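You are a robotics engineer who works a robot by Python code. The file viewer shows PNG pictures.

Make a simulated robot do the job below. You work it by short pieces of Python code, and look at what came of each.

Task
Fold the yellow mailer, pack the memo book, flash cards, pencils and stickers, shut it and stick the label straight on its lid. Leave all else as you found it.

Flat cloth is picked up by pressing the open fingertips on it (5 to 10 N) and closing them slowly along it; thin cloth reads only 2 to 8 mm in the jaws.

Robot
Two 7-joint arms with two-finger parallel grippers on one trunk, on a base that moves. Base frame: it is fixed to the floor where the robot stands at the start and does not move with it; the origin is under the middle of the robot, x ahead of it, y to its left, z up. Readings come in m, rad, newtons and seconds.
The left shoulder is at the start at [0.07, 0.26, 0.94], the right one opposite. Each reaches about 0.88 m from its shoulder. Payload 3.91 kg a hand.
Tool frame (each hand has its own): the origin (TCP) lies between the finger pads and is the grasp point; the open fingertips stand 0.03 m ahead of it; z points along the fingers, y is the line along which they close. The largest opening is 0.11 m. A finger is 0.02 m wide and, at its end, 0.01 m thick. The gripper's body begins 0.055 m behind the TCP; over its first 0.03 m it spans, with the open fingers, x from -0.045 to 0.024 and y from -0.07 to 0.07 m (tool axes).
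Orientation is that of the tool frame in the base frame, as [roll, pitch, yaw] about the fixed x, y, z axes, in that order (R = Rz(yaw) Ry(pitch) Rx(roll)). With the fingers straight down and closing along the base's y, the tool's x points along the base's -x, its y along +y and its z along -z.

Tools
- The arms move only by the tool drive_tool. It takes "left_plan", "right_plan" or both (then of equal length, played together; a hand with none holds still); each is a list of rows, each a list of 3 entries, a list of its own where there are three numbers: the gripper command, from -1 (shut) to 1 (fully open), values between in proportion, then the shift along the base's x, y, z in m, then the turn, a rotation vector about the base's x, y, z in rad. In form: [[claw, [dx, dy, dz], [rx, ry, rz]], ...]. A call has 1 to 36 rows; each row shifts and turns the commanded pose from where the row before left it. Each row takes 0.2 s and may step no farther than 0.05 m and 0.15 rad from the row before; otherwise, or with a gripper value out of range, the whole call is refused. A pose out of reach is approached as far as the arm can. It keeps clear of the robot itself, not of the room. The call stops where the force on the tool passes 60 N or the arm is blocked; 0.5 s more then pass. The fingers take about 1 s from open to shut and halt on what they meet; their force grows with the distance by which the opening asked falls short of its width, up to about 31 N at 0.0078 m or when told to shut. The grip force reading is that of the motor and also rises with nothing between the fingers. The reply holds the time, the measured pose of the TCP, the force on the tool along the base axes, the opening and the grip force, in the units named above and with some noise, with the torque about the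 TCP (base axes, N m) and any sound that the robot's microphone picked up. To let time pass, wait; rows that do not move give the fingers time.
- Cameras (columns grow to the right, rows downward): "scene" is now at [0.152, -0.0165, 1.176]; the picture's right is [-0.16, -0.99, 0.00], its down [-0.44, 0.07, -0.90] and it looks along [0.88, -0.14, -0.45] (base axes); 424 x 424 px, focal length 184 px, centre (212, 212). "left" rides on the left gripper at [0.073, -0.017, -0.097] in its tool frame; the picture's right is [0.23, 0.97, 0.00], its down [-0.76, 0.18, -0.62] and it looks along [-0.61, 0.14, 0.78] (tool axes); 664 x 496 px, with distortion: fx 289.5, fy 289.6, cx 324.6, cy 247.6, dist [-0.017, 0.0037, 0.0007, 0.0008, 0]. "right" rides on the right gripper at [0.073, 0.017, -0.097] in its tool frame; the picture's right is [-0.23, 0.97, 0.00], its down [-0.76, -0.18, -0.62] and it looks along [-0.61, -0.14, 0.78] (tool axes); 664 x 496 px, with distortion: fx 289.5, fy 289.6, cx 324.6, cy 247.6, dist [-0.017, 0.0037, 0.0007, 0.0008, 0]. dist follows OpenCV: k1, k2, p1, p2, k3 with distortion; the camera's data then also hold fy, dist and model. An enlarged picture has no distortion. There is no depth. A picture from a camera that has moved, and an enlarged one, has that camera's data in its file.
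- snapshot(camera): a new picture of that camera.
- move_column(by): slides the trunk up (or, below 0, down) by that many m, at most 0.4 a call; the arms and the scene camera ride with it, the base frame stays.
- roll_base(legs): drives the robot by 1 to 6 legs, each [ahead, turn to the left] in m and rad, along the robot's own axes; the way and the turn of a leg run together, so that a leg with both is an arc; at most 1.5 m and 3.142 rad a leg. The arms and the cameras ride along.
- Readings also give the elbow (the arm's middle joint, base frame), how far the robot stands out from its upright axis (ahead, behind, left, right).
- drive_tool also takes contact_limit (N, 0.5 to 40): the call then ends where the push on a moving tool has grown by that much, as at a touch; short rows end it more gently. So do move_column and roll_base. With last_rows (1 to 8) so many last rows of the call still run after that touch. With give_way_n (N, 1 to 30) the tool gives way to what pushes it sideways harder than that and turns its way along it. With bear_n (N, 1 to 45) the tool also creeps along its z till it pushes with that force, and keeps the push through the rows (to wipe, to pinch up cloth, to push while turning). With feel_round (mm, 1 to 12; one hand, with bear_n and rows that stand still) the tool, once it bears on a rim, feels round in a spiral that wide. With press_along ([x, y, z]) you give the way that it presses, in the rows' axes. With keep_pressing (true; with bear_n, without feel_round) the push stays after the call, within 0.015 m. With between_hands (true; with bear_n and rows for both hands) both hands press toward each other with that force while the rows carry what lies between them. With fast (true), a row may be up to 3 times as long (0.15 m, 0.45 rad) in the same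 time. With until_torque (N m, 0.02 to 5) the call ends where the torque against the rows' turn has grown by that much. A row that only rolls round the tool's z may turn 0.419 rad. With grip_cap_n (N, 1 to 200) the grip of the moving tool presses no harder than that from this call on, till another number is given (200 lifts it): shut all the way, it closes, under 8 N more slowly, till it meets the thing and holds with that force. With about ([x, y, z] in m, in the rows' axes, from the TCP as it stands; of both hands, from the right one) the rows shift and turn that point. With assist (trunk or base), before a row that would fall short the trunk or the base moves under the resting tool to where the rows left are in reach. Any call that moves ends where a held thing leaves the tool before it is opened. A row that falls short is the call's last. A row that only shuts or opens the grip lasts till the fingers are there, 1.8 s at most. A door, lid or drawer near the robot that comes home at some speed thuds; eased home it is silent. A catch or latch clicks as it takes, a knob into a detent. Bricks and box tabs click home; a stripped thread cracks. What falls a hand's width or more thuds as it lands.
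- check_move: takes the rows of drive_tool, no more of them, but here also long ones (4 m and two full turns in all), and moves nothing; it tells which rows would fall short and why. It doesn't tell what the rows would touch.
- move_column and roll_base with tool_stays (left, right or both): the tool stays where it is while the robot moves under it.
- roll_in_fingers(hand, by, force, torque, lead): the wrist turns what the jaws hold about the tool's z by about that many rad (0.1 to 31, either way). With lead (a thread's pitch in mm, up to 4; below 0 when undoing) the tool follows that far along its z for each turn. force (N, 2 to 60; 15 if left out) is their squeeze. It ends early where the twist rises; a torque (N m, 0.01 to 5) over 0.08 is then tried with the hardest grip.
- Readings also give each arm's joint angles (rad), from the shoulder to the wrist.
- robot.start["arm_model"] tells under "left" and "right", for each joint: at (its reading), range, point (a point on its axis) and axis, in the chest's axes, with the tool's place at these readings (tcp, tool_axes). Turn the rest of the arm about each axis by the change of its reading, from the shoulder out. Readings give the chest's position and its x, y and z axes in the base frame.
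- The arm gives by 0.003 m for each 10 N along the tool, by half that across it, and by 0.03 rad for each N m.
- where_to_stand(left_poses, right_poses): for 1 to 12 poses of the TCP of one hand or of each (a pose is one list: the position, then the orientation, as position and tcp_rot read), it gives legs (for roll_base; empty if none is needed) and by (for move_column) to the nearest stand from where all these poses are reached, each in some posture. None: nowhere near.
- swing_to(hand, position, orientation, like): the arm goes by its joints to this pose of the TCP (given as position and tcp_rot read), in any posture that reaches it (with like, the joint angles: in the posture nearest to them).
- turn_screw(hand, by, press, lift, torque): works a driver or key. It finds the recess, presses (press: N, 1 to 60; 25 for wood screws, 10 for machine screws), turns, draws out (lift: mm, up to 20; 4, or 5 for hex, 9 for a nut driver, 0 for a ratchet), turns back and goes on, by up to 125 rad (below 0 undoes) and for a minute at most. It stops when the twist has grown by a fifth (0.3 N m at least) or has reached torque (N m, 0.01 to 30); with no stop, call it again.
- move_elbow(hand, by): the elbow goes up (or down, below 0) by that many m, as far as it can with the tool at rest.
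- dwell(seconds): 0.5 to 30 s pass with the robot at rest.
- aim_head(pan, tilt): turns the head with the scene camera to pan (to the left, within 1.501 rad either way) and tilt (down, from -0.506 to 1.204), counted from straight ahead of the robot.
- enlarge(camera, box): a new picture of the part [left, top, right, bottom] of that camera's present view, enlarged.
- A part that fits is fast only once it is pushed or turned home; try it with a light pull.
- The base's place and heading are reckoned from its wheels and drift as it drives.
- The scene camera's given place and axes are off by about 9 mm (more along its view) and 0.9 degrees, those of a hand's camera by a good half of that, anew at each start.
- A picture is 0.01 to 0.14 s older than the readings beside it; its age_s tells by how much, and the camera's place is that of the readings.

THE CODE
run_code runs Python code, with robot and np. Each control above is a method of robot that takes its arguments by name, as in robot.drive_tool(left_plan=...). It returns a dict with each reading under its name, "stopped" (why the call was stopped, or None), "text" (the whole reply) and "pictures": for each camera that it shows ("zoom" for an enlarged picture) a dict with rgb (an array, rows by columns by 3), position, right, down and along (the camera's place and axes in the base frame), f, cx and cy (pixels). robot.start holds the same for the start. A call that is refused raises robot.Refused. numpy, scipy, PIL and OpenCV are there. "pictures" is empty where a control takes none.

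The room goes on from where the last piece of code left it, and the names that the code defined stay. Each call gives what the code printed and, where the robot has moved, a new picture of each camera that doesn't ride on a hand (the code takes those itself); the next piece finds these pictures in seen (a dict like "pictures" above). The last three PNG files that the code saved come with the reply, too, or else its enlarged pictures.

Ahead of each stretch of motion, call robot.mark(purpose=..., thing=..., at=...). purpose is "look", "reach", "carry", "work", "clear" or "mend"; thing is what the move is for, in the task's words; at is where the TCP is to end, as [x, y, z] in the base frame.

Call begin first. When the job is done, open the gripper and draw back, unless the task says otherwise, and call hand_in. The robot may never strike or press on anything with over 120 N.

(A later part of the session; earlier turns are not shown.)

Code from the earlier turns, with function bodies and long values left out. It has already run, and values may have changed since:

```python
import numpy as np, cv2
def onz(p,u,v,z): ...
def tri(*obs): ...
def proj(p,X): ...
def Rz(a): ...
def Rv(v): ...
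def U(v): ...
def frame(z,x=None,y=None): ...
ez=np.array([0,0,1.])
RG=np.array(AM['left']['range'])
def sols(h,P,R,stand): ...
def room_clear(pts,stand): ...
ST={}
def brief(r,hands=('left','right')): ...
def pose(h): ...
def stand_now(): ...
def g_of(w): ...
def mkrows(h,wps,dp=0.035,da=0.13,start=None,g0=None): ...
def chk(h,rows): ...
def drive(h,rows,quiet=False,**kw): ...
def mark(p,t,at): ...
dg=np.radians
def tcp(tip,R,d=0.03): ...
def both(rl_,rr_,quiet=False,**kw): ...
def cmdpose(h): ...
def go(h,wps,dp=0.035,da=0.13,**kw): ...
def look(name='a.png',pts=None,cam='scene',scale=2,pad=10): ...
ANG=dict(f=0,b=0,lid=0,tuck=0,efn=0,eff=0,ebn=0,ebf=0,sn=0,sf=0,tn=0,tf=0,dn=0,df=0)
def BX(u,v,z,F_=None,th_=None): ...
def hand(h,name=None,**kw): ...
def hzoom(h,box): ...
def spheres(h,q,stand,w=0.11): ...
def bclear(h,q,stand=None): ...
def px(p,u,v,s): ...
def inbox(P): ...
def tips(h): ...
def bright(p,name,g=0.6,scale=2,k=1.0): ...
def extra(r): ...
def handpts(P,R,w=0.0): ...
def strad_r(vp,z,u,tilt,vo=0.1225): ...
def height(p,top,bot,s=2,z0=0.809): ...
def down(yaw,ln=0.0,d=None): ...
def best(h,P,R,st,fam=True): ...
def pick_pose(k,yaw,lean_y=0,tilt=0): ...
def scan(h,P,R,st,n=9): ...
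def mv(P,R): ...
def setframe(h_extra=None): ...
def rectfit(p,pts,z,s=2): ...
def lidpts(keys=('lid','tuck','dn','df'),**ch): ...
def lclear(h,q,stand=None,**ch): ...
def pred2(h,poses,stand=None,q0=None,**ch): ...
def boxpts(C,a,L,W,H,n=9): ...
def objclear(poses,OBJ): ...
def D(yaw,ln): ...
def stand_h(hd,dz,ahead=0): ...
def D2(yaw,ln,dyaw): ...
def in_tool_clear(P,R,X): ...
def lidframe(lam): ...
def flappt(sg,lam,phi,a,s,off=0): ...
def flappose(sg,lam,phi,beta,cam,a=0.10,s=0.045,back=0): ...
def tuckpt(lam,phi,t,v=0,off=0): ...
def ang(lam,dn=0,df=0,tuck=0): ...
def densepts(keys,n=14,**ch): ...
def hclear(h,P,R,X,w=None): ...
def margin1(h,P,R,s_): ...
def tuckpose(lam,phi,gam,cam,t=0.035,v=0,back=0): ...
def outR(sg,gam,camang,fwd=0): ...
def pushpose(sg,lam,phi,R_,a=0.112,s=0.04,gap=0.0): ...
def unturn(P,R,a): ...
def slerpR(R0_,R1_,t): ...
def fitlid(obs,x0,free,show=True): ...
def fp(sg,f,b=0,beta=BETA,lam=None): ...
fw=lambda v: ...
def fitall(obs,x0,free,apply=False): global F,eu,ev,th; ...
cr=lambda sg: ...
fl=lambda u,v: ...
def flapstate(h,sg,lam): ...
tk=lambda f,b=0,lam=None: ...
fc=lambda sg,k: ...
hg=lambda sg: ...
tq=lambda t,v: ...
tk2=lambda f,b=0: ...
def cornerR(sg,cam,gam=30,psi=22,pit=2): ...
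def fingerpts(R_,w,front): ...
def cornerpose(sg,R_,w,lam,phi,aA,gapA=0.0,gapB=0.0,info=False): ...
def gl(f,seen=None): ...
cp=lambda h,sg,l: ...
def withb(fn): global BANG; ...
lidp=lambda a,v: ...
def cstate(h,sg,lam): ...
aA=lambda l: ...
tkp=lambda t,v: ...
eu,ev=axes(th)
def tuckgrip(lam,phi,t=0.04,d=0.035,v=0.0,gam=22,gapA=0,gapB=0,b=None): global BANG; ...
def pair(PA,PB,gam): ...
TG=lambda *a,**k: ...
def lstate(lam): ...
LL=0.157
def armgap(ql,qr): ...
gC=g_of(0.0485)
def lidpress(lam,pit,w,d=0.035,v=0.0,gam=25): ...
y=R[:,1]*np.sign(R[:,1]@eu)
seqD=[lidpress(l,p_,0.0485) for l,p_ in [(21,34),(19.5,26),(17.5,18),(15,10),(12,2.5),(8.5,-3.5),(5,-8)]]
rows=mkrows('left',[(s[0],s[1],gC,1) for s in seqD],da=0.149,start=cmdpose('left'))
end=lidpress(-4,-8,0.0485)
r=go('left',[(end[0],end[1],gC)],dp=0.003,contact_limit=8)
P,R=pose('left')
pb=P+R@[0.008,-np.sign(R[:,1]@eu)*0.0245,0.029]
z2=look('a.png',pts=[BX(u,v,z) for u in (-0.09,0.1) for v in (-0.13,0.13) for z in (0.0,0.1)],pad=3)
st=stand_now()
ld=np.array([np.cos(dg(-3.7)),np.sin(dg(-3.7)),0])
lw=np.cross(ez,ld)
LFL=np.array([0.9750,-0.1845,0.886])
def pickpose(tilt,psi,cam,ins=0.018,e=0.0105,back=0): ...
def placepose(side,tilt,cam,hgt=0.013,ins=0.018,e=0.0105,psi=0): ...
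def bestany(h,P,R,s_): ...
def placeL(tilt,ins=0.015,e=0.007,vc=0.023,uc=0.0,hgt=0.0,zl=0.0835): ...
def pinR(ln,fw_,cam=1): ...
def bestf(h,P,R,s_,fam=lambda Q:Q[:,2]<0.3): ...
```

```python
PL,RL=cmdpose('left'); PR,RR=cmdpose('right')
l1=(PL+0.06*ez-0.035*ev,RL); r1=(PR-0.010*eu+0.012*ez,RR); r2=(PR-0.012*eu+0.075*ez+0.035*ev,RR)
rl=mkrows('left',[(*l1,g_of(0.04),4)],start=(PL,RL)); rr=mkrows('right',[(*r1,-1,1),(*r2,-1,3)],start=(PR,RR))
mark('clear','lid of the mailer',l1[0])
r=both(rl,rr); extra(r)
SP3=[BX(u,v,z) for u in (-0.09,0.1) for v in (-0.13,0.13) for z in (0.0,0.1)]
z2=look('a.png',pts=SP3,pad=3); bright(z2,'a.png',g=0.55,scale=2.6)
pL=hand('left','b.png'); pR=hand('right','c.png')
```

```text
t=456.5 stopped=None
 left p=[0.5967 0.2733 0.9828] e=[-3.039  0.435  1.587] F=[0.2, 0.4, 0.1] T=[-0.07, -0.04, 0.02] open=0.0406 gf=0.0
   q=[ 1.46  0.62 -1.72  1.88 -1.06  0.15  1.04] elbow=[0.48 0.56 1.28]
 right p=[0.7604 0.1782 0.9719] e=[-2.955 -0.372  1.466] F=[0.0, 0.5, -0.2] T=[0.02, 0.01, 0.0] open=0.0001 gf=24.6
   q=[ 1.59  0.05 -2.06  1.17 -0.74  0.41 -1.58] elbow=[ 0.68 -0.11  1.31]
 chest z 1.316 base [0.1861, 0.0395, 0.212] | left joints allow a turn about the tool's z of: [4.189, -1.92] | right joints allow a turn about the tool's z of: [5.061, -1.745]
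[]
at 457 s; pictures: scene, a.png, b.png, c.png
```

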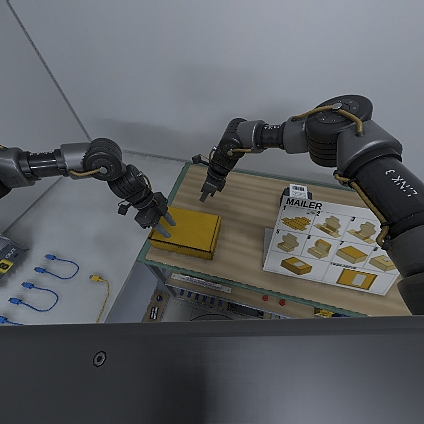

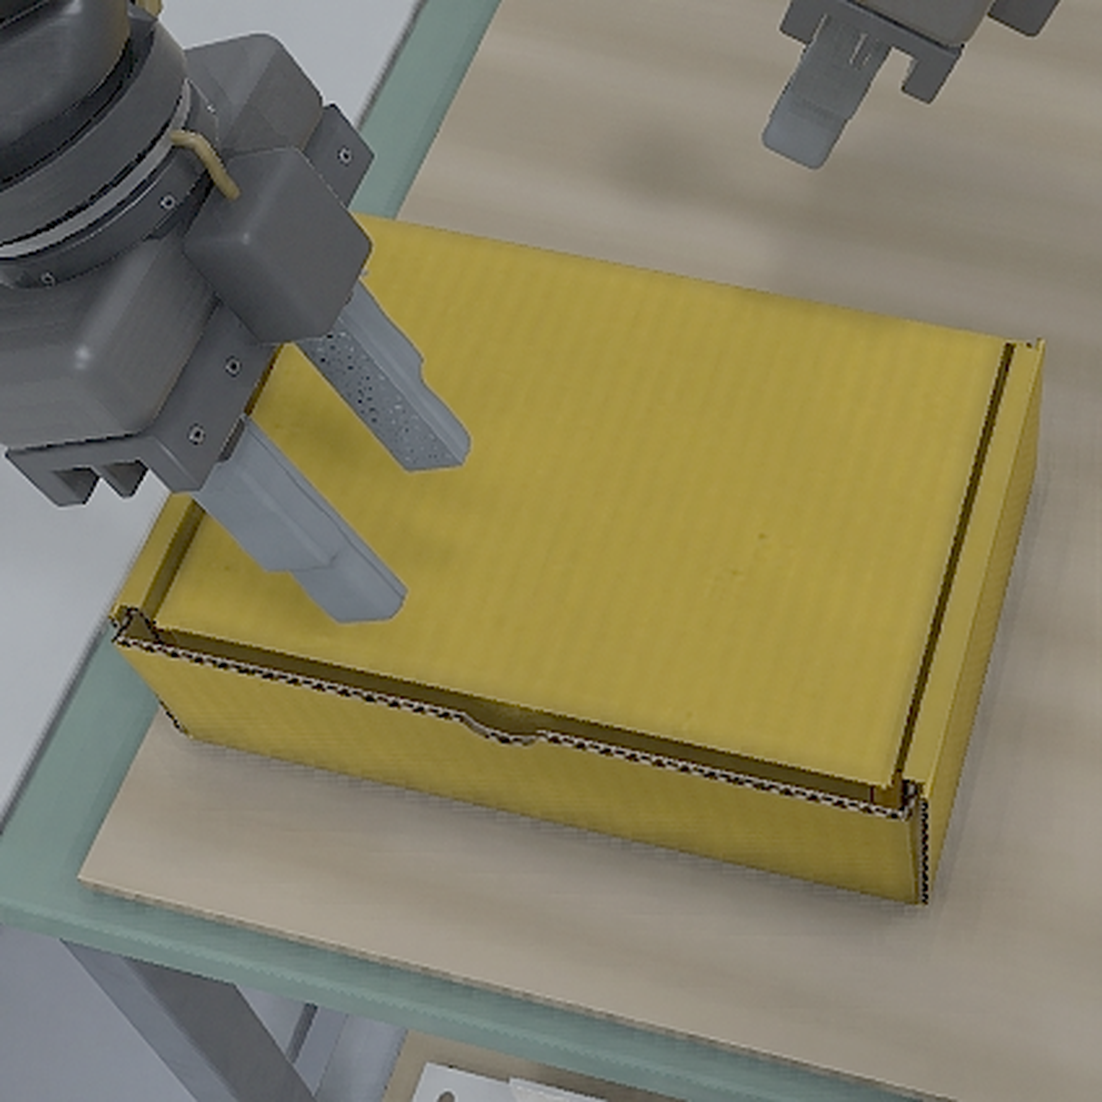

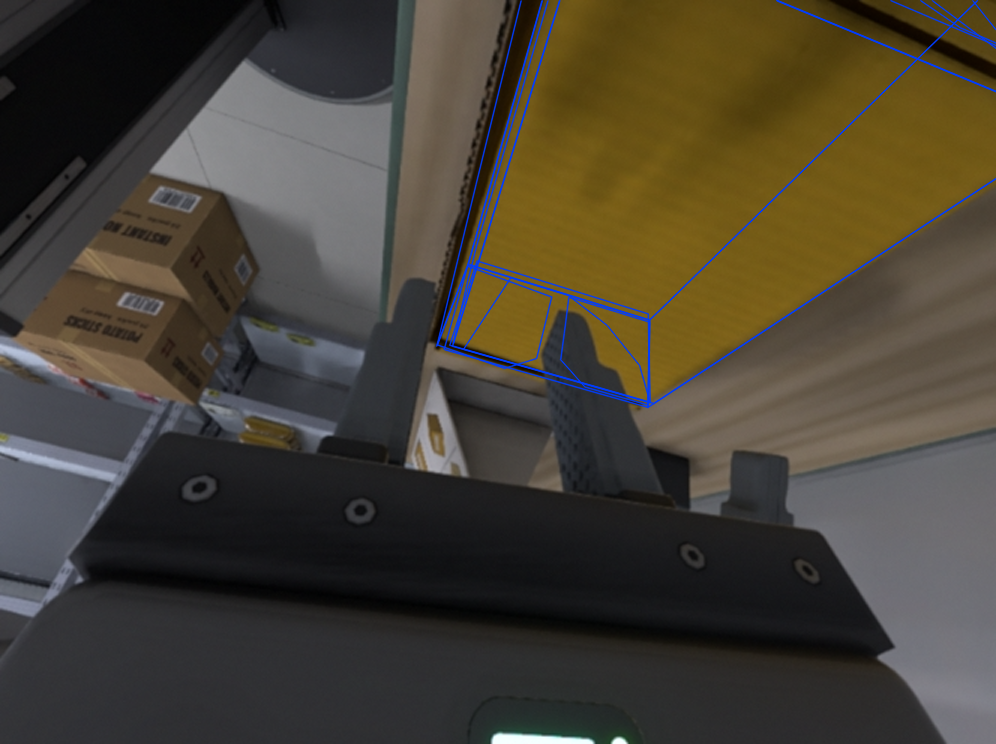

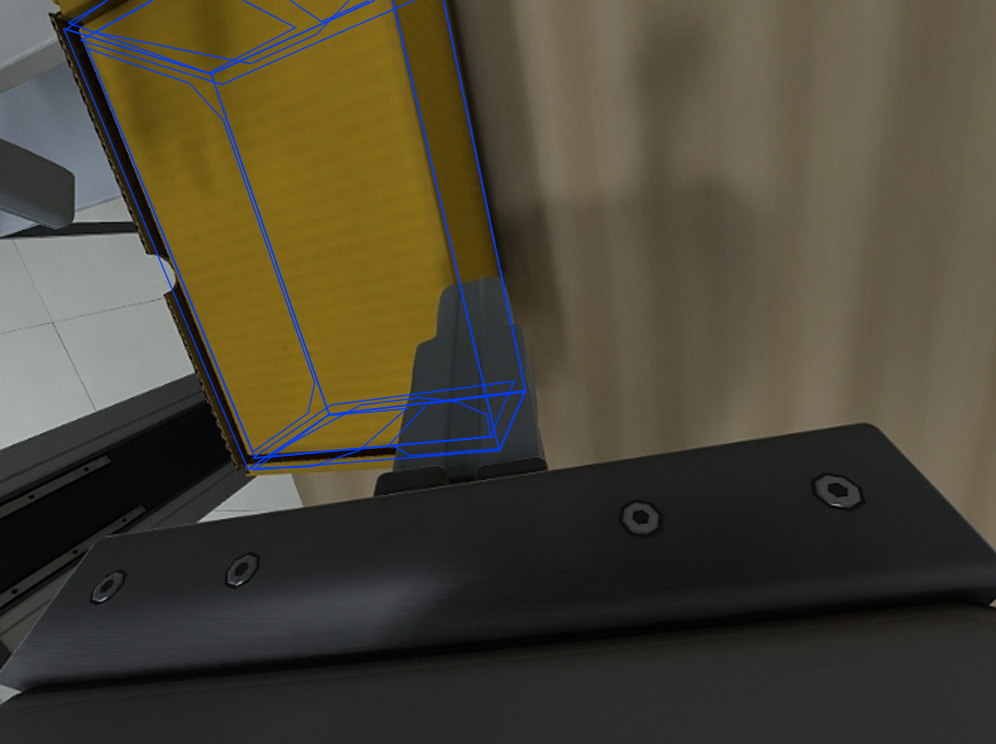

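```python
def bestb(h,P,R,s_):
    Q,pts=sols(h,P,R,s_); k=(Q[:,2]<-0.3)&(Q[:,0]>0.3) if len(Q) else []
    if len(Q)==0 or not k.any(): return None
    Q=Q[k]; m=np.minimum(Q-RG[:,0],RG[:,1]-Q).min(1); idx=np.argsort(-m)[:max(1,len(m)*2//3):max(1,len(m)//12)]
    s,j=max((min(m[j],bclear(h,Q[j],s_)[0]*8),j) for j in idx); return round(float(s),2),np.round(Q[j],1).tolist()
for cz in (1.14,1.22,1.30):
    for hd in (-0.2,0.0,0.2):
        s_=(st[0],st[1],hd,cz)
        print(cz,hd,'place',bestb('left',*placeL(30),s_),'pin',[bestb('right',tcp(BX(0.0,0.055,0.09),pinR(l,f,c)),pinR(l,f,c),s_) for l,f,c in ((15,0,-1),(30,0,-1))])
for hd,cz in ((-0.55,1.14),(-0.62,1.18),(-0.7,1.22),(-0.76,1.26)):
    s_=(st[0],st[1],hd,cz); print(hd,cz,[bestb('left',*pickpose(t_,0,1,ins=0.015,e=0.007,back=b),s_) for t_,b in ((5,0),(5,0.04))])
```

```text
1.14 -0.2 place (0.59, [1.0, 1.3, -1.1, 1.9, -0.8, 0.6, -0.6]) pin [None, (0.2, [1.7, -0.2, -1.6, 1.4, -1.0, 0.1, -1.6])]
1.14 0.0 place (0.75, [1.5, 1.0, -1.7, 1.8, -0.6, 0.6, -0.5]) pin [(0.25, [1.8, -0.2, -1.7, 1.5, -1.1, 0.2, -1.4]), (0.42, [1.8, 0.0, -1.8, 1.7, -0.8, 0.1, -1.3])]
1.14 0.2 place (0.83, [1.5, 0.7, -1.7, 1.5, -0.6, 0.7, -0.6]) pin [(0.46, [1.9, 0.1, -1.9, 1.8, -0.9, 0.2, -1.2]), (0.54, [1.9, 0.2, -2.0, 1.9, -0.7, -0.0, -1.2])]
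1.22 -0.2 place (0.68, [0.9, 1.2, -1.2, 1.8, -0.7, 0.5, -0.8]) pin [None, (0.19, [1.4, -0.2, -1.6, 1.4, -1.0, -0.0, -1.8])]
1.22 0.0 place (0.85, [1.3, 0.9, -1.7, 1.7, -0.6, 0.6, -0.7]) pin [(0.24, [1.6, -0.2, -1.7, 1.4, -1.2, 0.0, -1.5]), (0.42, [1.6, 0.0, -1.8, 1.6, -0.8, -0.0, -1.5])]
1.22 0.2 place (0.84, [1.4, 0.6, -1.7, 1.4, -0.6, 0.7, -0.8]) pin [(0.46, [1.7, 0.1, -1.9, 1.7, -1.0, 0.0, -1.2]), (0.53, [1.7, 0.2, -1.9, 1.9, -0.7, -0.1, -1.3])]
1.3 -0.2 place (0.84, [0.8, 1.1, -1.3, 1.7, -0.6, 0.6, -0.9]) pin [None, (0.18, [1.2, -0.2, -1.6, 1.2, -1.0, -0.1, -2.0])]
1.3 0.0 place (0.92, [1.2, 0.9, -1.6, 1.5, -0.5, 0.6, -0.8]) pin [(0.24, [1.4, -0.2, -1.7, 1.3, -1.2, -0.2, -1.7]), (0.43, [1.3, 0.0, -1.7, 1.5, -0.9, -0.2, -1.8])]
1.3 0.2 place (0.85, [1.3, 0.5, -1.7, 1.3, -0.6, 0.7, -0.9]) pin [(0.46, [1.5, 0.1, -1.9, 1.6, -1.0, -0.1, -1.4]), (0.57, [1.5, 0.2, -2.0, 1.8, -0.6, -0.2, -1.5])]
-0.55 1.14 [(0.57, [1.2, 0.5, -1.5, 0.6, -0.0, 1.0, -0.3]), (0.69, [1.2, 0.6, -1.5, 0.7, -0.0, 1.0, -0.3])]
-0.62 1.18 [(0.57, [1.1, 0.5, -1.4, 0.6, 0.0, 1.0, -0.4]), (0.68, [1.1, 0.7, -1.4, 0.7, 0.0, 1.0, -0.4])]
-0.7 1.22 [(0.54, [1.0, 0.6, -1.3, 0.6, -0.0, 1.0, -0.5]), (0.65, [0.9, 0.7, -1.3, 0.7, -0.0, 1.0, -0.5])]
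-0.76 1.26 [(0.37, [0.9, 0.6, -1.2, 0.4, -0.0, 1.1, -0.5]), (0.53, [0.9, 0.7, -1.2, 0.6, -0.0, 1.1, -0.5])]
at 457 s; pictures: none, as the robot has not moved
```

```python
HD1,CZ1,HD2=-0.62,1.18,0.12
st=stand_now(); dh=HD1-st[2]; dz=CZ1-st[3]; C0=np.array([st[0],st[1],0])
def carry(P,R,a,dz_): M=Rz(a); return C0+M@(P-C0)+dz_*ez,M@R
Ra=pickpose(28,-8,1)[1]; Pa=np.array([0.90,-0.02,0.985])
preL=carry(Pa,Ra,-dh,-dz); print(np.round(preL[0],3))
Rk=pinR(38,12,-1); Pk=np.array([0.585,0.075,1.07])
preR=carry(Pk,Rk,st[2]-HD2,-dz); print(np.round(preR[0],3))
PL,RL=pose('left'); PR,RR=pose('right')
wl=[(PL+0.06*ez+0.06*U(preL[0]-PL),slerpR(RL,preL[1],0.3)),preL]; wr=[(PR+0.10*ez+0.05*eu+0.02*ev,slerpR(RR,Rk,0.4)),preR]
ql=pred2('left',wl); qr=pred2('right',wr); print(armgap(ql,qr))
for cz,hs in ((st[3],np.linspace(st[2],HD1-0.04,6)),(CZ1-0.01,np.linspace(HD1-0.04,HD2+0.04,6))):
    print([(bclear('left',ql,(st[0],st[1],a,cz))[0],bclear('right',qr,(st[0],st[1],a,cz))[0]) for a in hs])
s1=(st[0],st[1],HD1,CZ1)
pk=lambda t,b,dzz=0:(pickpose(t,0,1,ins=0.015,e=0.007,back=b)[0]+dzz*ez,pickpose(t,0,1)[1])
q=pred2('left',[(Pa,Ra),pk(14,0.09,0.012),pk(6,0.045),pk(6,0),pk(6,0,0.03)],stand=s1,q0=ql); print(armgap(q,qr))
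rl=mkrows('left',[(a,b,g_of(0.03)) for a,b in wl],dp=0.04,da=0.14); rr=mkrows('right',[(a,b,-1) for a,b in wr],dp=0.04,da=0.14)
t=both(rl,rr,check=True)
S=spheres('right',qr,(st[0],st[1],HD1,st[3])); print('right arm least y',(S[:,1]-S[:,3]).min(),np.round(S[(S[:,1]-S[:,3]).argmin()],2))
```

```text
[0.71  0.527 1.121]
[0.58  0.111 1.206]
1 [ 1.6   0.83 -1.66  2.07 -1.01  0.04  0.85] elbow [0.42 0.62 1.32] board (0.42, 22) lid (0.208, 19)
2 [ 1.42  1.21 -1.6   1.67 -0.39  0.33 -0.27] elbow [0.29 0.68 1.29] board (0.606, 0) lid (0.3, 19)
least: board (0.36, 22) lid (0.129, 21) err 0.000
1 [ 1.75  0.26 -1.9   1.71 -0.77  0.08 -1.41] elbow [ 0.68 -0.19  1.37] board (0.164, 13) lid (0.217, 22)
2 [ 2.03  0.42 -1.72  2.4  -0.83 -0.21 -1.05] elbow [ 0.65 -0.26  1.47] board (0.233, 22) lid (0.346, 19)
least: board (0.134, 11) lid (0.126, 22) err 0.000
(0.31, (np.int64(0), np.int64(19)))
[(0.606, 0.233), (0.54, 0.205), (0.45, 0.198), (0.36, 0.212), (0.274, 0.235), (0.201, 0.27)]
[(0.189, 0.19), (0.255, 0.148), (0.336, 0.114), (0.421, 0.089), (0.505, 0.092), (0.539, 0.136)]
1 [ 1.21  0.85 -1.55  0.98 -0.1   0.84 -0.37] elbow [0.76 0.28 1.08] board (0.27, 15) lid (0.09, 14)
2 [ 1.08  0.68 -1.43  0.75  0.03  0.95 -0.37] elbow [0.74 0.22 1.04] board (0.236, 3) lid (0.04, 14)
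3 [ 1.1   0.56 -1.44  0.62  0.03  0.96 -0.38] elbow [0.74 0.18 1.03] board (0.193, 11) lid (0.035, 14)
4 [ 1.14  0.62 -1.45  0.76  0.    0.88 -0.36] elbow [0.75 0.2  1.05] board (0.215, 11) lid (0.052, 14)
least: board (0.193, 11) lid (0.035, 14) err 0.000
(0.305, (np.int64(1), np.int64(19)))
check both 10 every row is in reach
right arm least y -0.5886279152991405 [ 0.29 -0.51  1.44  0.08]
at 457 s; pictures: scene
```

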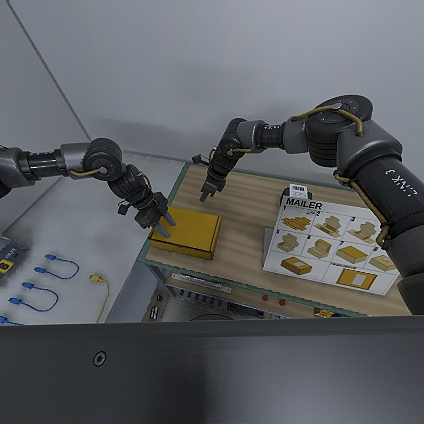

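```python
for q_ in [(258,268),(240,320),(228,345),(340,355),(190,100)]: print(q_,np.round(onz(*px(pL,*q_,1.5),0.0),2))
HD1,CZ1=-0.67,1.205
dh=HD1-st[2]; dz=CZ1-st[3]
preL=carry(Pa,Ra,-dh,-dz); Pk=np.array([0.595,0.08,1.065]); preR=carry(Pk,Rk,st[2]-HD2,-dz); print(np.round(preL[0],3),np.round(preR[0],3))
wl=[(PL+0.06*ez+0.06*U(preL[0]-PL),slerpR(RL,preL[1],0.3)),preL]; wr=[(PR+0.10*ez+0.05*eu+0.02*ev,slerpR(RR,Rk,0.4)),preR]
ql=pred2('left',wl); qr=pred2('right',wr)
for cz,hs in ((st[3],np.linspace(st[2],HD1-0.04,6)),(CZ1-0.01,np.linspace(HD1-0.04,HD2+0.04,6))):
    print([(bclear('left',ql,(st[0],st[1],a,cz))[0],bclear('right',qr,(st[0],st[1],a,cz))[0]) for a in hs])
s1=(st[0],st[1],HD1,CZ1)
q=pred2('left',[(Pa,Ra),pk(14,0.09,0.012),pk(6,0.045),pk(6,0),pk(6,0,0.03)],stand=s1,q0=ql)
rl=mkrows('left',[(a,b,g_of(0.03)) for a,b in wl],dp=0.04,da=0.14); rr=mkrows('right',[(a,b,-1) for a,b in wr],dp=0.04,da=0.14)
t=both(rl,rr,check=True)
```

```text
(258, 268) [-0.31 -1.21  0.  ]
(240, 320) [-0.55 -1.74  0.  ]
(228, 345) [-0.74 -2.1   0.  ]
(340, 355) [-0.03 -1.84  0.  ]
(190, 100) [-0.3  -0.49  0.  ]
[0.685 0.553 1.096] [0.589 0.117 1.176]
1 [ 1.59  0.84 -1.67  2.09 -1.01  0.02  0.86] elbow [0.41 0.62 1.32] board (0.424, 22) lid (0.204, 19)
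2 [ 1.36  1.28 -1.62  1.69 -0.31  0.33 -0.29] elbow [0.26 0.68 1.29] board (0.606, 0) lid (0.3, 19)
least: board (0.36, 22) lid (0.129, 21) err 0.000
1 [ 1.75  0.26 -1.9   1.71 -0.77  0.08 -1.41] elbow [ 0.68 -0.19  1.37] board (0.164, 13) lid (0.217, 22)
2 [ 1.96  0.4  -1.77  2.37 -0.81 -0.28 -1.12] elbow [ 0.66 -0.25  1.45] board (0.211, 22) lid (0.314, 19)
least: board (0.134, 11) lid (0.126, 22) err 0.000
[(0.606, 0.211), (0.557, 0.176), (0.462, 0.167), (0.365, 0.184), (0.273, 0.213), (0.192, 0.255)]
[(0.189, 0.192), (0.26, 0.146), (0.346, 0.108), (0.437, 0.08), (0.512, 0.082), (0.548, 0.132)]
1 [ 1.15  0.91 -1.56  0.99 -0.    0.84 -0.34] elbow [0.76 0.27 1.1 ] board (0.27, 15) lid (0.105, 14)
2 [ 1.01  0.72 -1.43  0.73  0.13  0.97 -0.34] elbow [0.75 0.21 1.05] board (0.228, 3) lid (0.053, 14)
3 [ 1.04  0.6  -1.43  0.61  0.11  0.97 -0.35] elbow [0.74 0.17 1.04] board (0.186, 11) lid (0.047, 14)
4 [ 1.08  0.68 -1.45  0.76  0.09  0.89 -0.32] elbow [0.75 0.19 1.06] board (0.211, 11) lid (0.065, 14)
least: board (0.186, 11) lid (0.047, 14) err 0.000
check both 10 every row is in reach
at 457 s; pictures: scene
```

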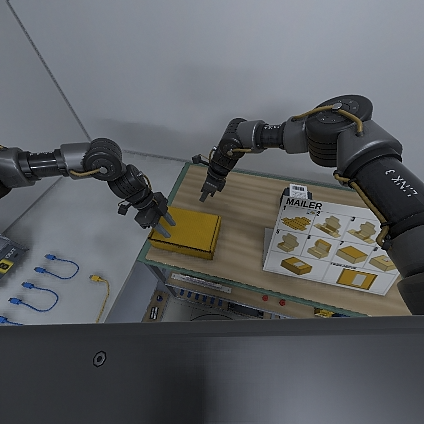

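```python
Tg=pk(6,0)[0]
mark('reach','label',Tg)
r=both(rl,rr,quiet=True); print(r['stopped'])
r=brief(robot.roll_base(legs=[[0,float(dh)]]))
if not r['stopped']:
    r=brief(robot.move_column(by=float(CZ1-ST['chest position'][2])))
pL=hand('left'); bright(pL,'a.png',g=0.8,scale=1.5)
```

```text
None
t=462.6 stopped=None
 left p=[ 0.9    -0.032   1.0929] e=[ 2.059 -0.002  0.06 ] F=[0.7, 0.0, 0.5] T=[0.0, -0.03, -0.03] open=0.0306 gf=0.0
   q=[ 1.4   1.28 -1.67  1.69 -0.29  0.32 -0.28] elbow=[0.74 0.38 1.28]
 right p=[ 0.4977 -0.228   1.1762] e=[ 2.878 -0.643  0.889] F=[0.5, 0.4, -0.7] T=[0.03, 0.01, 0.01] open=0.0001 gf=24.4
   q=[ 1.98  0.4  -1.79  2.37 -0.78 -0.27 -1.11] elbow=[ 0.26 -0.51  1.45]
 chest z 1.313 base [0.1859, 0.0377, -0.688]
t=464.5 stopped=None
 left p=[ 0.8983 -0.0329  0.9873] e=[ 2.061 -0.001  0.061] F=[-0.2, 0.3, -0.1] T=[-0.02, -0.01, 0.02] open=0.0306 gf=0.1
   q=[ 1.41  1.28 -1.68  1.69 -0.29  0.32 -0.28] elbow=[0.74 0.38 1.18]
 right p=[ 0.4987 -0.2282  1.0685] e=[ 2.879 -0.647  0.891] F=[0.9, -0.3, 0.2] T=[0.02, 0.0, 0.01] open=0.0001 gf=24.1
   q=[ 1.99  0.4  -1.79  2.36 -0.78 -0.27 -1.11] elbow=[ 0.26 -0.51  1.34]
 chest z 1.204 base [0.1859, 0.0377, -0.688]
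at 465 s; pictures: scene, a.png
```

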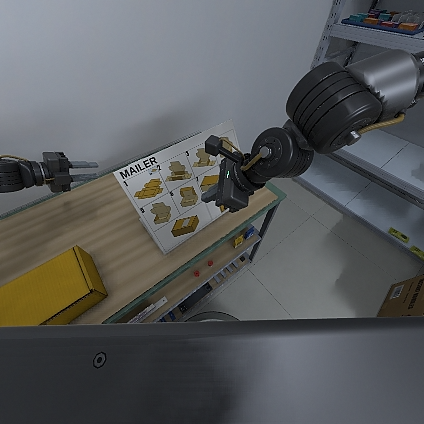

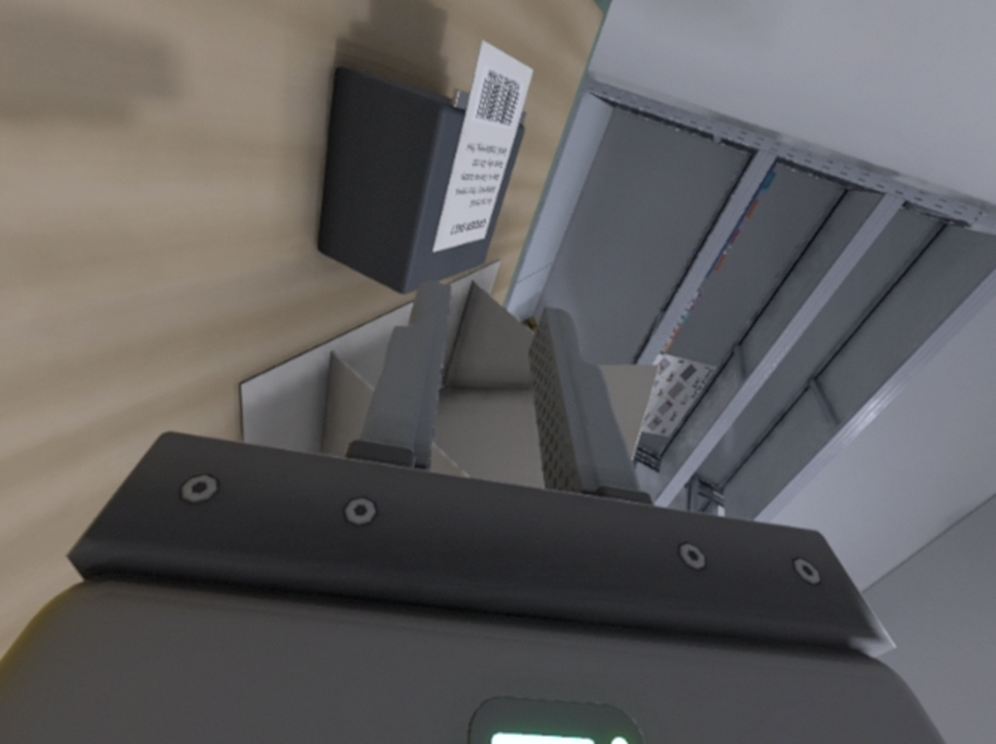

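```python
zA=hzoom('left',[200,10,420,205]); bright(zA,'a.png',g=0.8,scale=1.8)
print([np.round(onz(*px(pL,*q_,1.5),0.886),4) for q_ in [(483,40),(533,70),(484,238),(433,251)]])
w1=pk(14,0.09,0.016)
rows=mkrows('left',[(*w1,g_of(0.028))],dp=0.03,da=0.1); chk('left',rows); pred2('left',[w1])
r=drive('left',rows)
pL2=hand('left'); zB=hzoom('left',[220,90,440,290]); bright(zB,'b.png',g=0.8,scale=1.8); bright(pL2,'c.png',g=0.8,scale=1.5)
```

```text
[array([ 0.9798, -0.1672,  0.886 ]), array([ 0.976 , -0.2405,  0.886 ]), array([ 0.8643, -0.2359,  0.886 ]), array([ 0.8688, -0.1618,  0.886 ])]
check left 4 : every row is in reach
1 [ 1.16  0.94 -1.6   1.02  0.05  0.83 -0.3 ] elbow [0.76 0.27 1.1 ] board (0.27, 15) lid (0.11, 14)
least: board (0.195, 21) lid (0.11, 14) err 0.000
t=466.0 stopped=None
 left p=[ 0.9761 -0.083   0.9297] e=[ 1.815  0.    -0.064] F=[-0.2, 0.3, 0.9] T=[0.0, -0.02, -0.02] open=0.0283 gf=0.0
   q=[ 1.15  0.94 -1.58  1.01  0.04  0.84 -0.31] elbow=[0.76 0.27 1.1 ]
 chest z 1.203 base [0.1859, 0.0377, -0.688] | left joints allow a turn about the tool's z of: [3.84, -4.538]
at 466 s; pictures: scene, a.png, b.png, c.png
```

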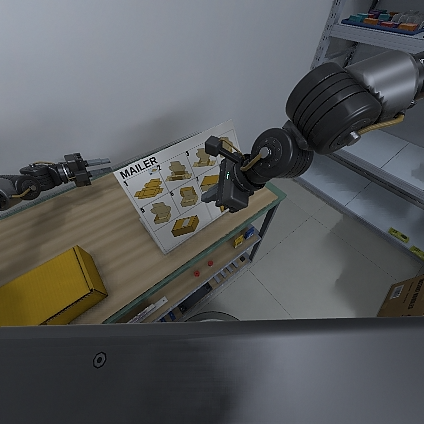

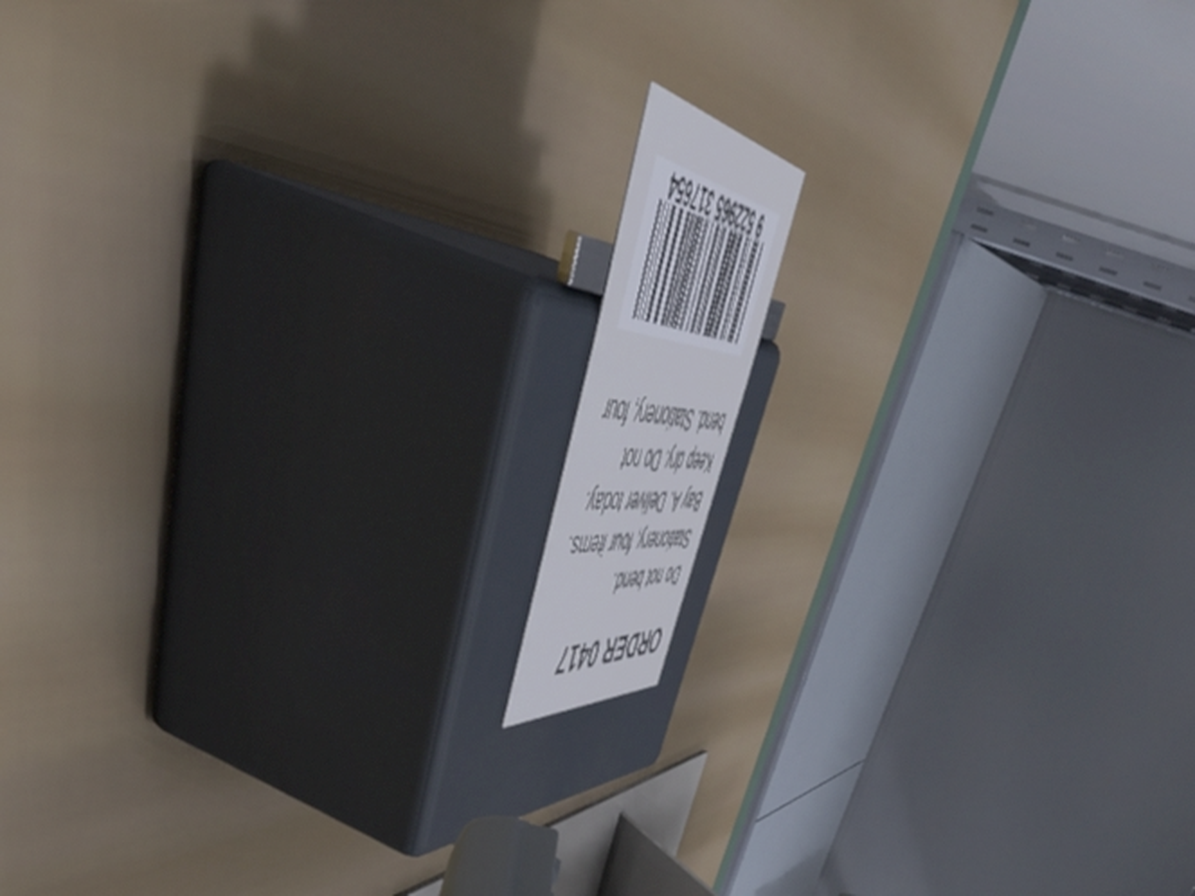

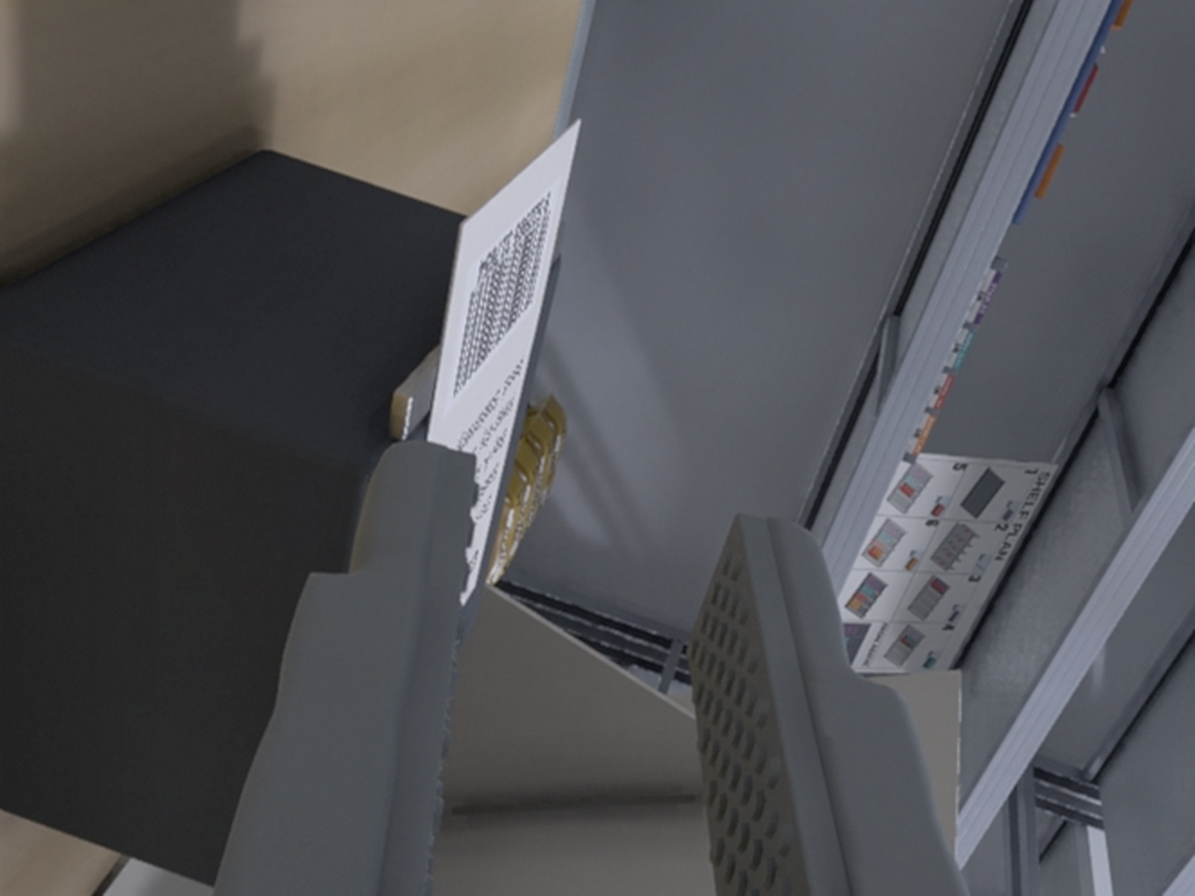

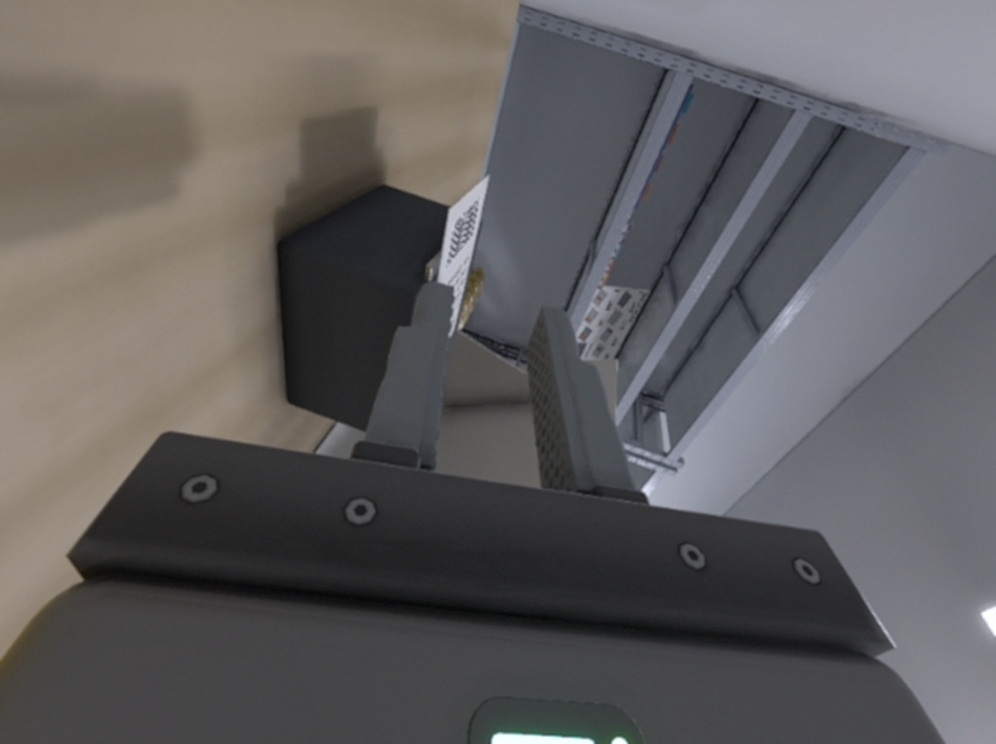

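```python
res={}
for n,a,b in [('FL',(651,82),(460,224)),('FR',(805,173),(580,120)),('barL',(580,235),(410,396)),('NR',(658,684),(463,603))]:
    X,e=tri(px(zA,*a,1.8),px(zB,*b,1.8)); res[n]=X; print(n,np.round(X,4),np.round(e,4))
for z in (0.882,0.884,0.886):
    Q=np.array([onz(*px(zA,*q_,1.8),z) for q_ in [(651,82),(805,173),(658,684),(503,726)]])
    print(z,np.round(Q[:,:2],4).tolist(),'w %.4f %.4f l %.4f %.4f'%(np.linalg.norm(Q[0]-Q[1]),np.linalg.norm(Q[2]-Q[3]),np.linalg.norm(Q[0]-Q[3]),np.linalg.norm(Q[1]-Q[2])),'dirs',np.round([np.degrees(np.arctan2(*(Q[0]-Q[3])[1::-1])),np.degrees(np.arctan2(*(Q[1]-Q[2])[1::-1])),np.degrees(np.arctan2(*(Q[0]-Q[1])[1::-1]))-90],1))
print('bench under the block',np.round(tri(px(pL,337,67,1.5),px(pL2,279,242,1.5))[0],4))
```

```text
FL [ 0.9795 -0.1723  0.8825] [0.0005 0.0005]
FR [ 0.9758 -0.2471  0.8829] [0.0005 0.0005]
barL [ 0.9561 -0.1596  0.8824] [0.0003 0.0003]
NR [ 0.8641 -0.2339  0.8845] [0.0026 0.0026]
0.882 [[0.9799, -0.1742], [0.9762, -0.2505], [0.8614, -0.2462], [0.8653, -0.1694]] w 0.0764 0.0769 l 0.1146 0.1149 dirs [-2.4 -2.1 -2.8]
0.884 [[0.9797, -0.1705], [0.9761, -0.2456], [0.863, -0.2415], [0.8669, -0.1658]] w 0.0752 0.0758 l 0.1129 0.1131 dirs [-2.4 -2.1 -2.8]
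0.886 [[0.9795, -0.1668], [0.976, -0.2408], [0.8647, -0.2367], [0.8684, -0.1621]] w 0.0741 0.0746 l 0.1112 0.1114 dirs [-2.4 -2.1 -2.8]
bench under the block [ 0.948  -0.15    0.8104]
at 466 s; pictures: none, as the robot has not moved
```

```python
ld=np.array([np.cos(dg(-2.4)),np.sin(dg(-2.4)),0]); lw=np.cross(ez,ld); LFL=np.array([0.9795,-0.1725,0.8827])
E_,INS=0.008,0.016
pk=lambda t,b,dzz=0:(pickpose(t,0,1,ins=INS,e=E_,back=b)[0]+dzz*ez,pickpose(t,0,1)[1])
w2=pk(4.5,0.034,0.002); w3=pk(4.5,0,0.002)
print('lowest hand point',handpts(*w3,0.02)[:,2].min(),'farthest x',handpts(*w3,0.02)[:,0].max())
q=pred2('left',[w2,w3])
rows=mkrows('left',[(*w2,g_of(0.02),3)],dp=0.025,da=0.07); chk('left',rows+mkrows('left',[(*w3,g_of(0.02))],start=w2))
mark('reach','label',w3[0])
r=drive('left',rows)
zC=hzoom('left',[250,110,410,270]); bright(zC,'b.png',g=0.8,scale=1.8); pL3=hand('left'); bright(pL3,'a.png',g=0.8,scale=1.5)
```

```text
lowest hand point 0.8215848097755479 farthest x 1.0741453272157222
1 [ 0.97  0.73 -1.41  0.74  0.2   0.96 -0.3 ] elbow [0.75 0.21 1.04] board (0.227, 3) lid (0.045, 14)
2 [ 1.    0.65 -1.41  0.65  0.18  0.96 -0.31] elbow [0.74 0.18 1.03] board (0.198, 11) lid (0.041, 14)
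least: board (0.198, 11) lid (0.041, 14) err 0.000
check left 4 : every row is in reach
t=468.0 stopped=None
 left p=[ 0.9714 -0.123   0.8899] e=[ 1.647 -0.003 -0.043] F=[-0.3, 0.1, 0.2] T=[-0.01, -0.04, -0.01] open=0.0197 gf=0.1
   q=[ 0.97  0.75 -1.4   0.76  0.19  0.95 -0.31] elbow=[0.75 0.22 1.04]
 chest z 1.204 base [0.1859, 0.0377, -0.688] | left joints allow a turn about the tool's z of: [3.316, -4.363]
at 468 s; pictures: scene, b.png, a.png
```

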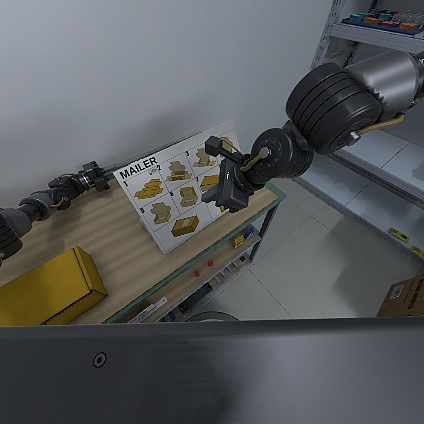

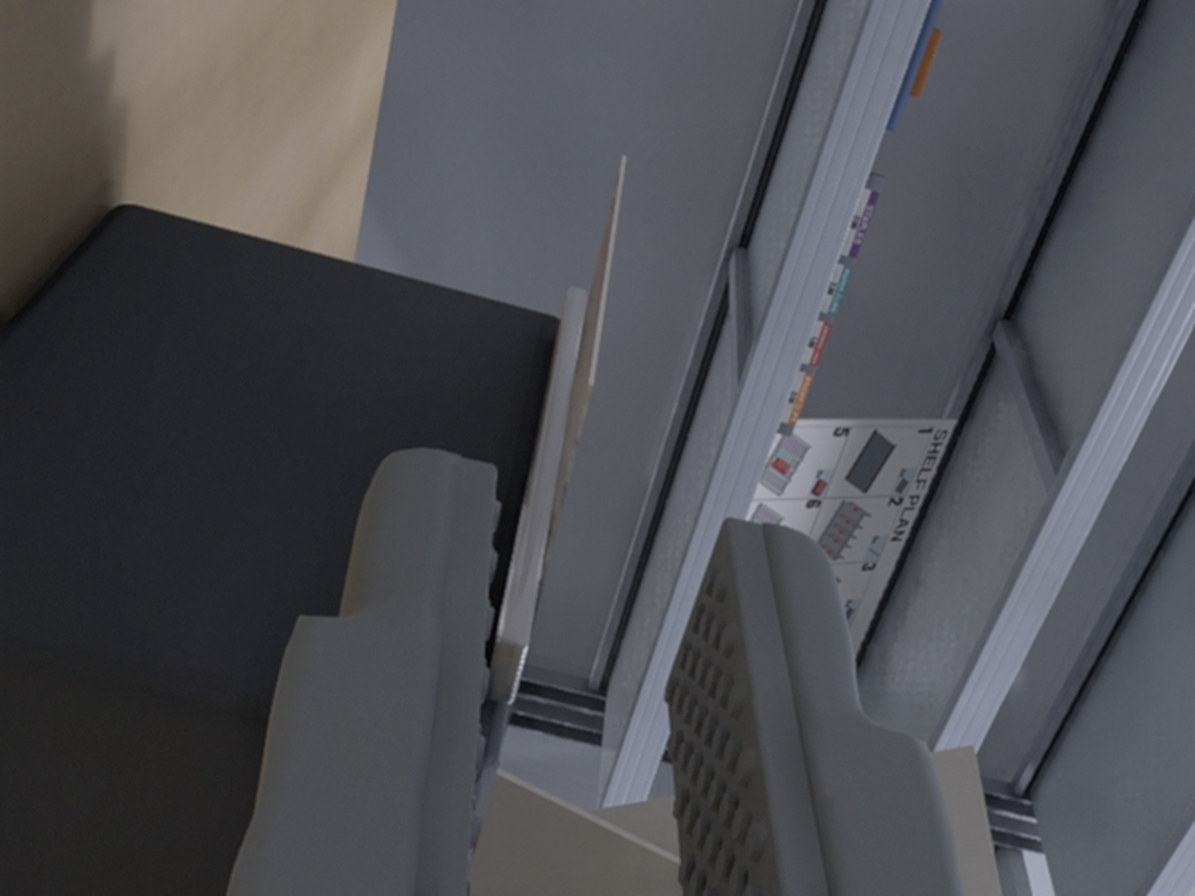

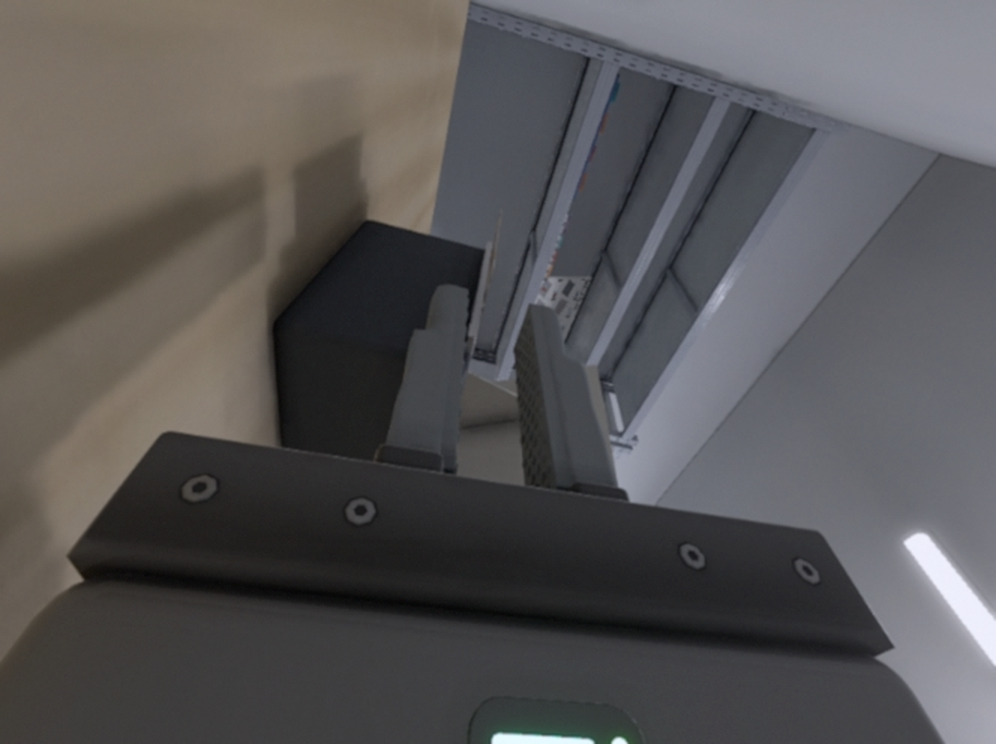

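```python
P,R=pose('left')
for n,a,b,c in [('FL',(651,82),(460,224),(591,383)),('FR',(805,173),(580,120),(625,157)),('barL',(580,235),(410,396),(527,648))]:
    X,e=tri(px(zA,*a,1.8),px(zB,*b,1.8),px(zC,*c,1.8)); res[n]=X; print(n,np.round(X,4),np.round(e,4),'tool',np.round((X-P)@R,4))
w=ST['left_opening']
print('model fingertip corners px',np.round((proj(zC,np.array([P+R@[x,y*w/2,0.03] for y in (-1,1) for x in (0.01,-0.01)]))+.5)*1.8-.5))
```

```text
FL [ 0.9794 -0.1719  0.8826] [0.0007 0.0004 0.0004] tool [ 0.0101 -0.0036  0.0489]
FR [ 0.9756 -0.2473  0.8827] [0.0008 0.0002 0.0006] tool [0.0095 0.0022 0.1242]
barL [ 0.9561 -0.1586  0.8827] [0.0006 0.0005 0.0006] tool [-0.0138 -0.0044  0.0367]
model fingertip corners px [[528. 456.]
 [482. 638.]
 [739. 503.]
 [678. 678.]]
at 468 s; pictures: none, as the robot has not moved
```

```python
Pg=P+R@[0.002,0.0,0.036]
mark('reach','label',Pg)
r=go('left',[(Pg,R,g_of(0.016),3)],dp=0.015)
zD=hzoom('left',[250,110,410,270]); bright(zD,'b.png',g=0.8,scale=1.8)
r=drive('left',[[-1,[0,0,0],[0,0,0]]],grip_cap_n=25); extra(r)
zE=hzoom('left',[250,110,410,270]); bright(zE,'a.png',g=0.8,scale=1.8)
```

```text
t=469.3 stopped=None
 left p=[ 0.9724 -0.1609  0.8868] e=[ 1.645 -0.002 -0.043] F=[-0.8, 0.2, -0.4] T=[0.04, 0.0, -0.01] open=0.0156 gf=0.0
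   q=[ 1.    0.65 -1.4   0.65  0.17  0.96 -0.32] elbow=[0.74 0.18 1.03]
 chest z 1.204 base [0.1859, 0.0377, -0.688] | left joints allow a turn about the tool's z of: [3.142, -4.189]
t=474.5 stopped=None
 left p=[ 0.9728 -0.1611  0.8871] e=[ 1.642  0.001 -0.045] F=[0.6, -0.2, 2.9] T=[-0.08, 0.09, 0.01] open=0.0003 gf=5.4
   q=[ 0.99  0.64 -1.4   0.64  0.17  0.97 -0.32] elbow=[0.74 0.18 1.03]
 chest z 1.204 base [0.1859, 0.0377, -0.688] | left joints allow a turn about the tool's z of: [3.142, -4.189]
[]
at 475 s; pictures: scene, b.png, a.png
```

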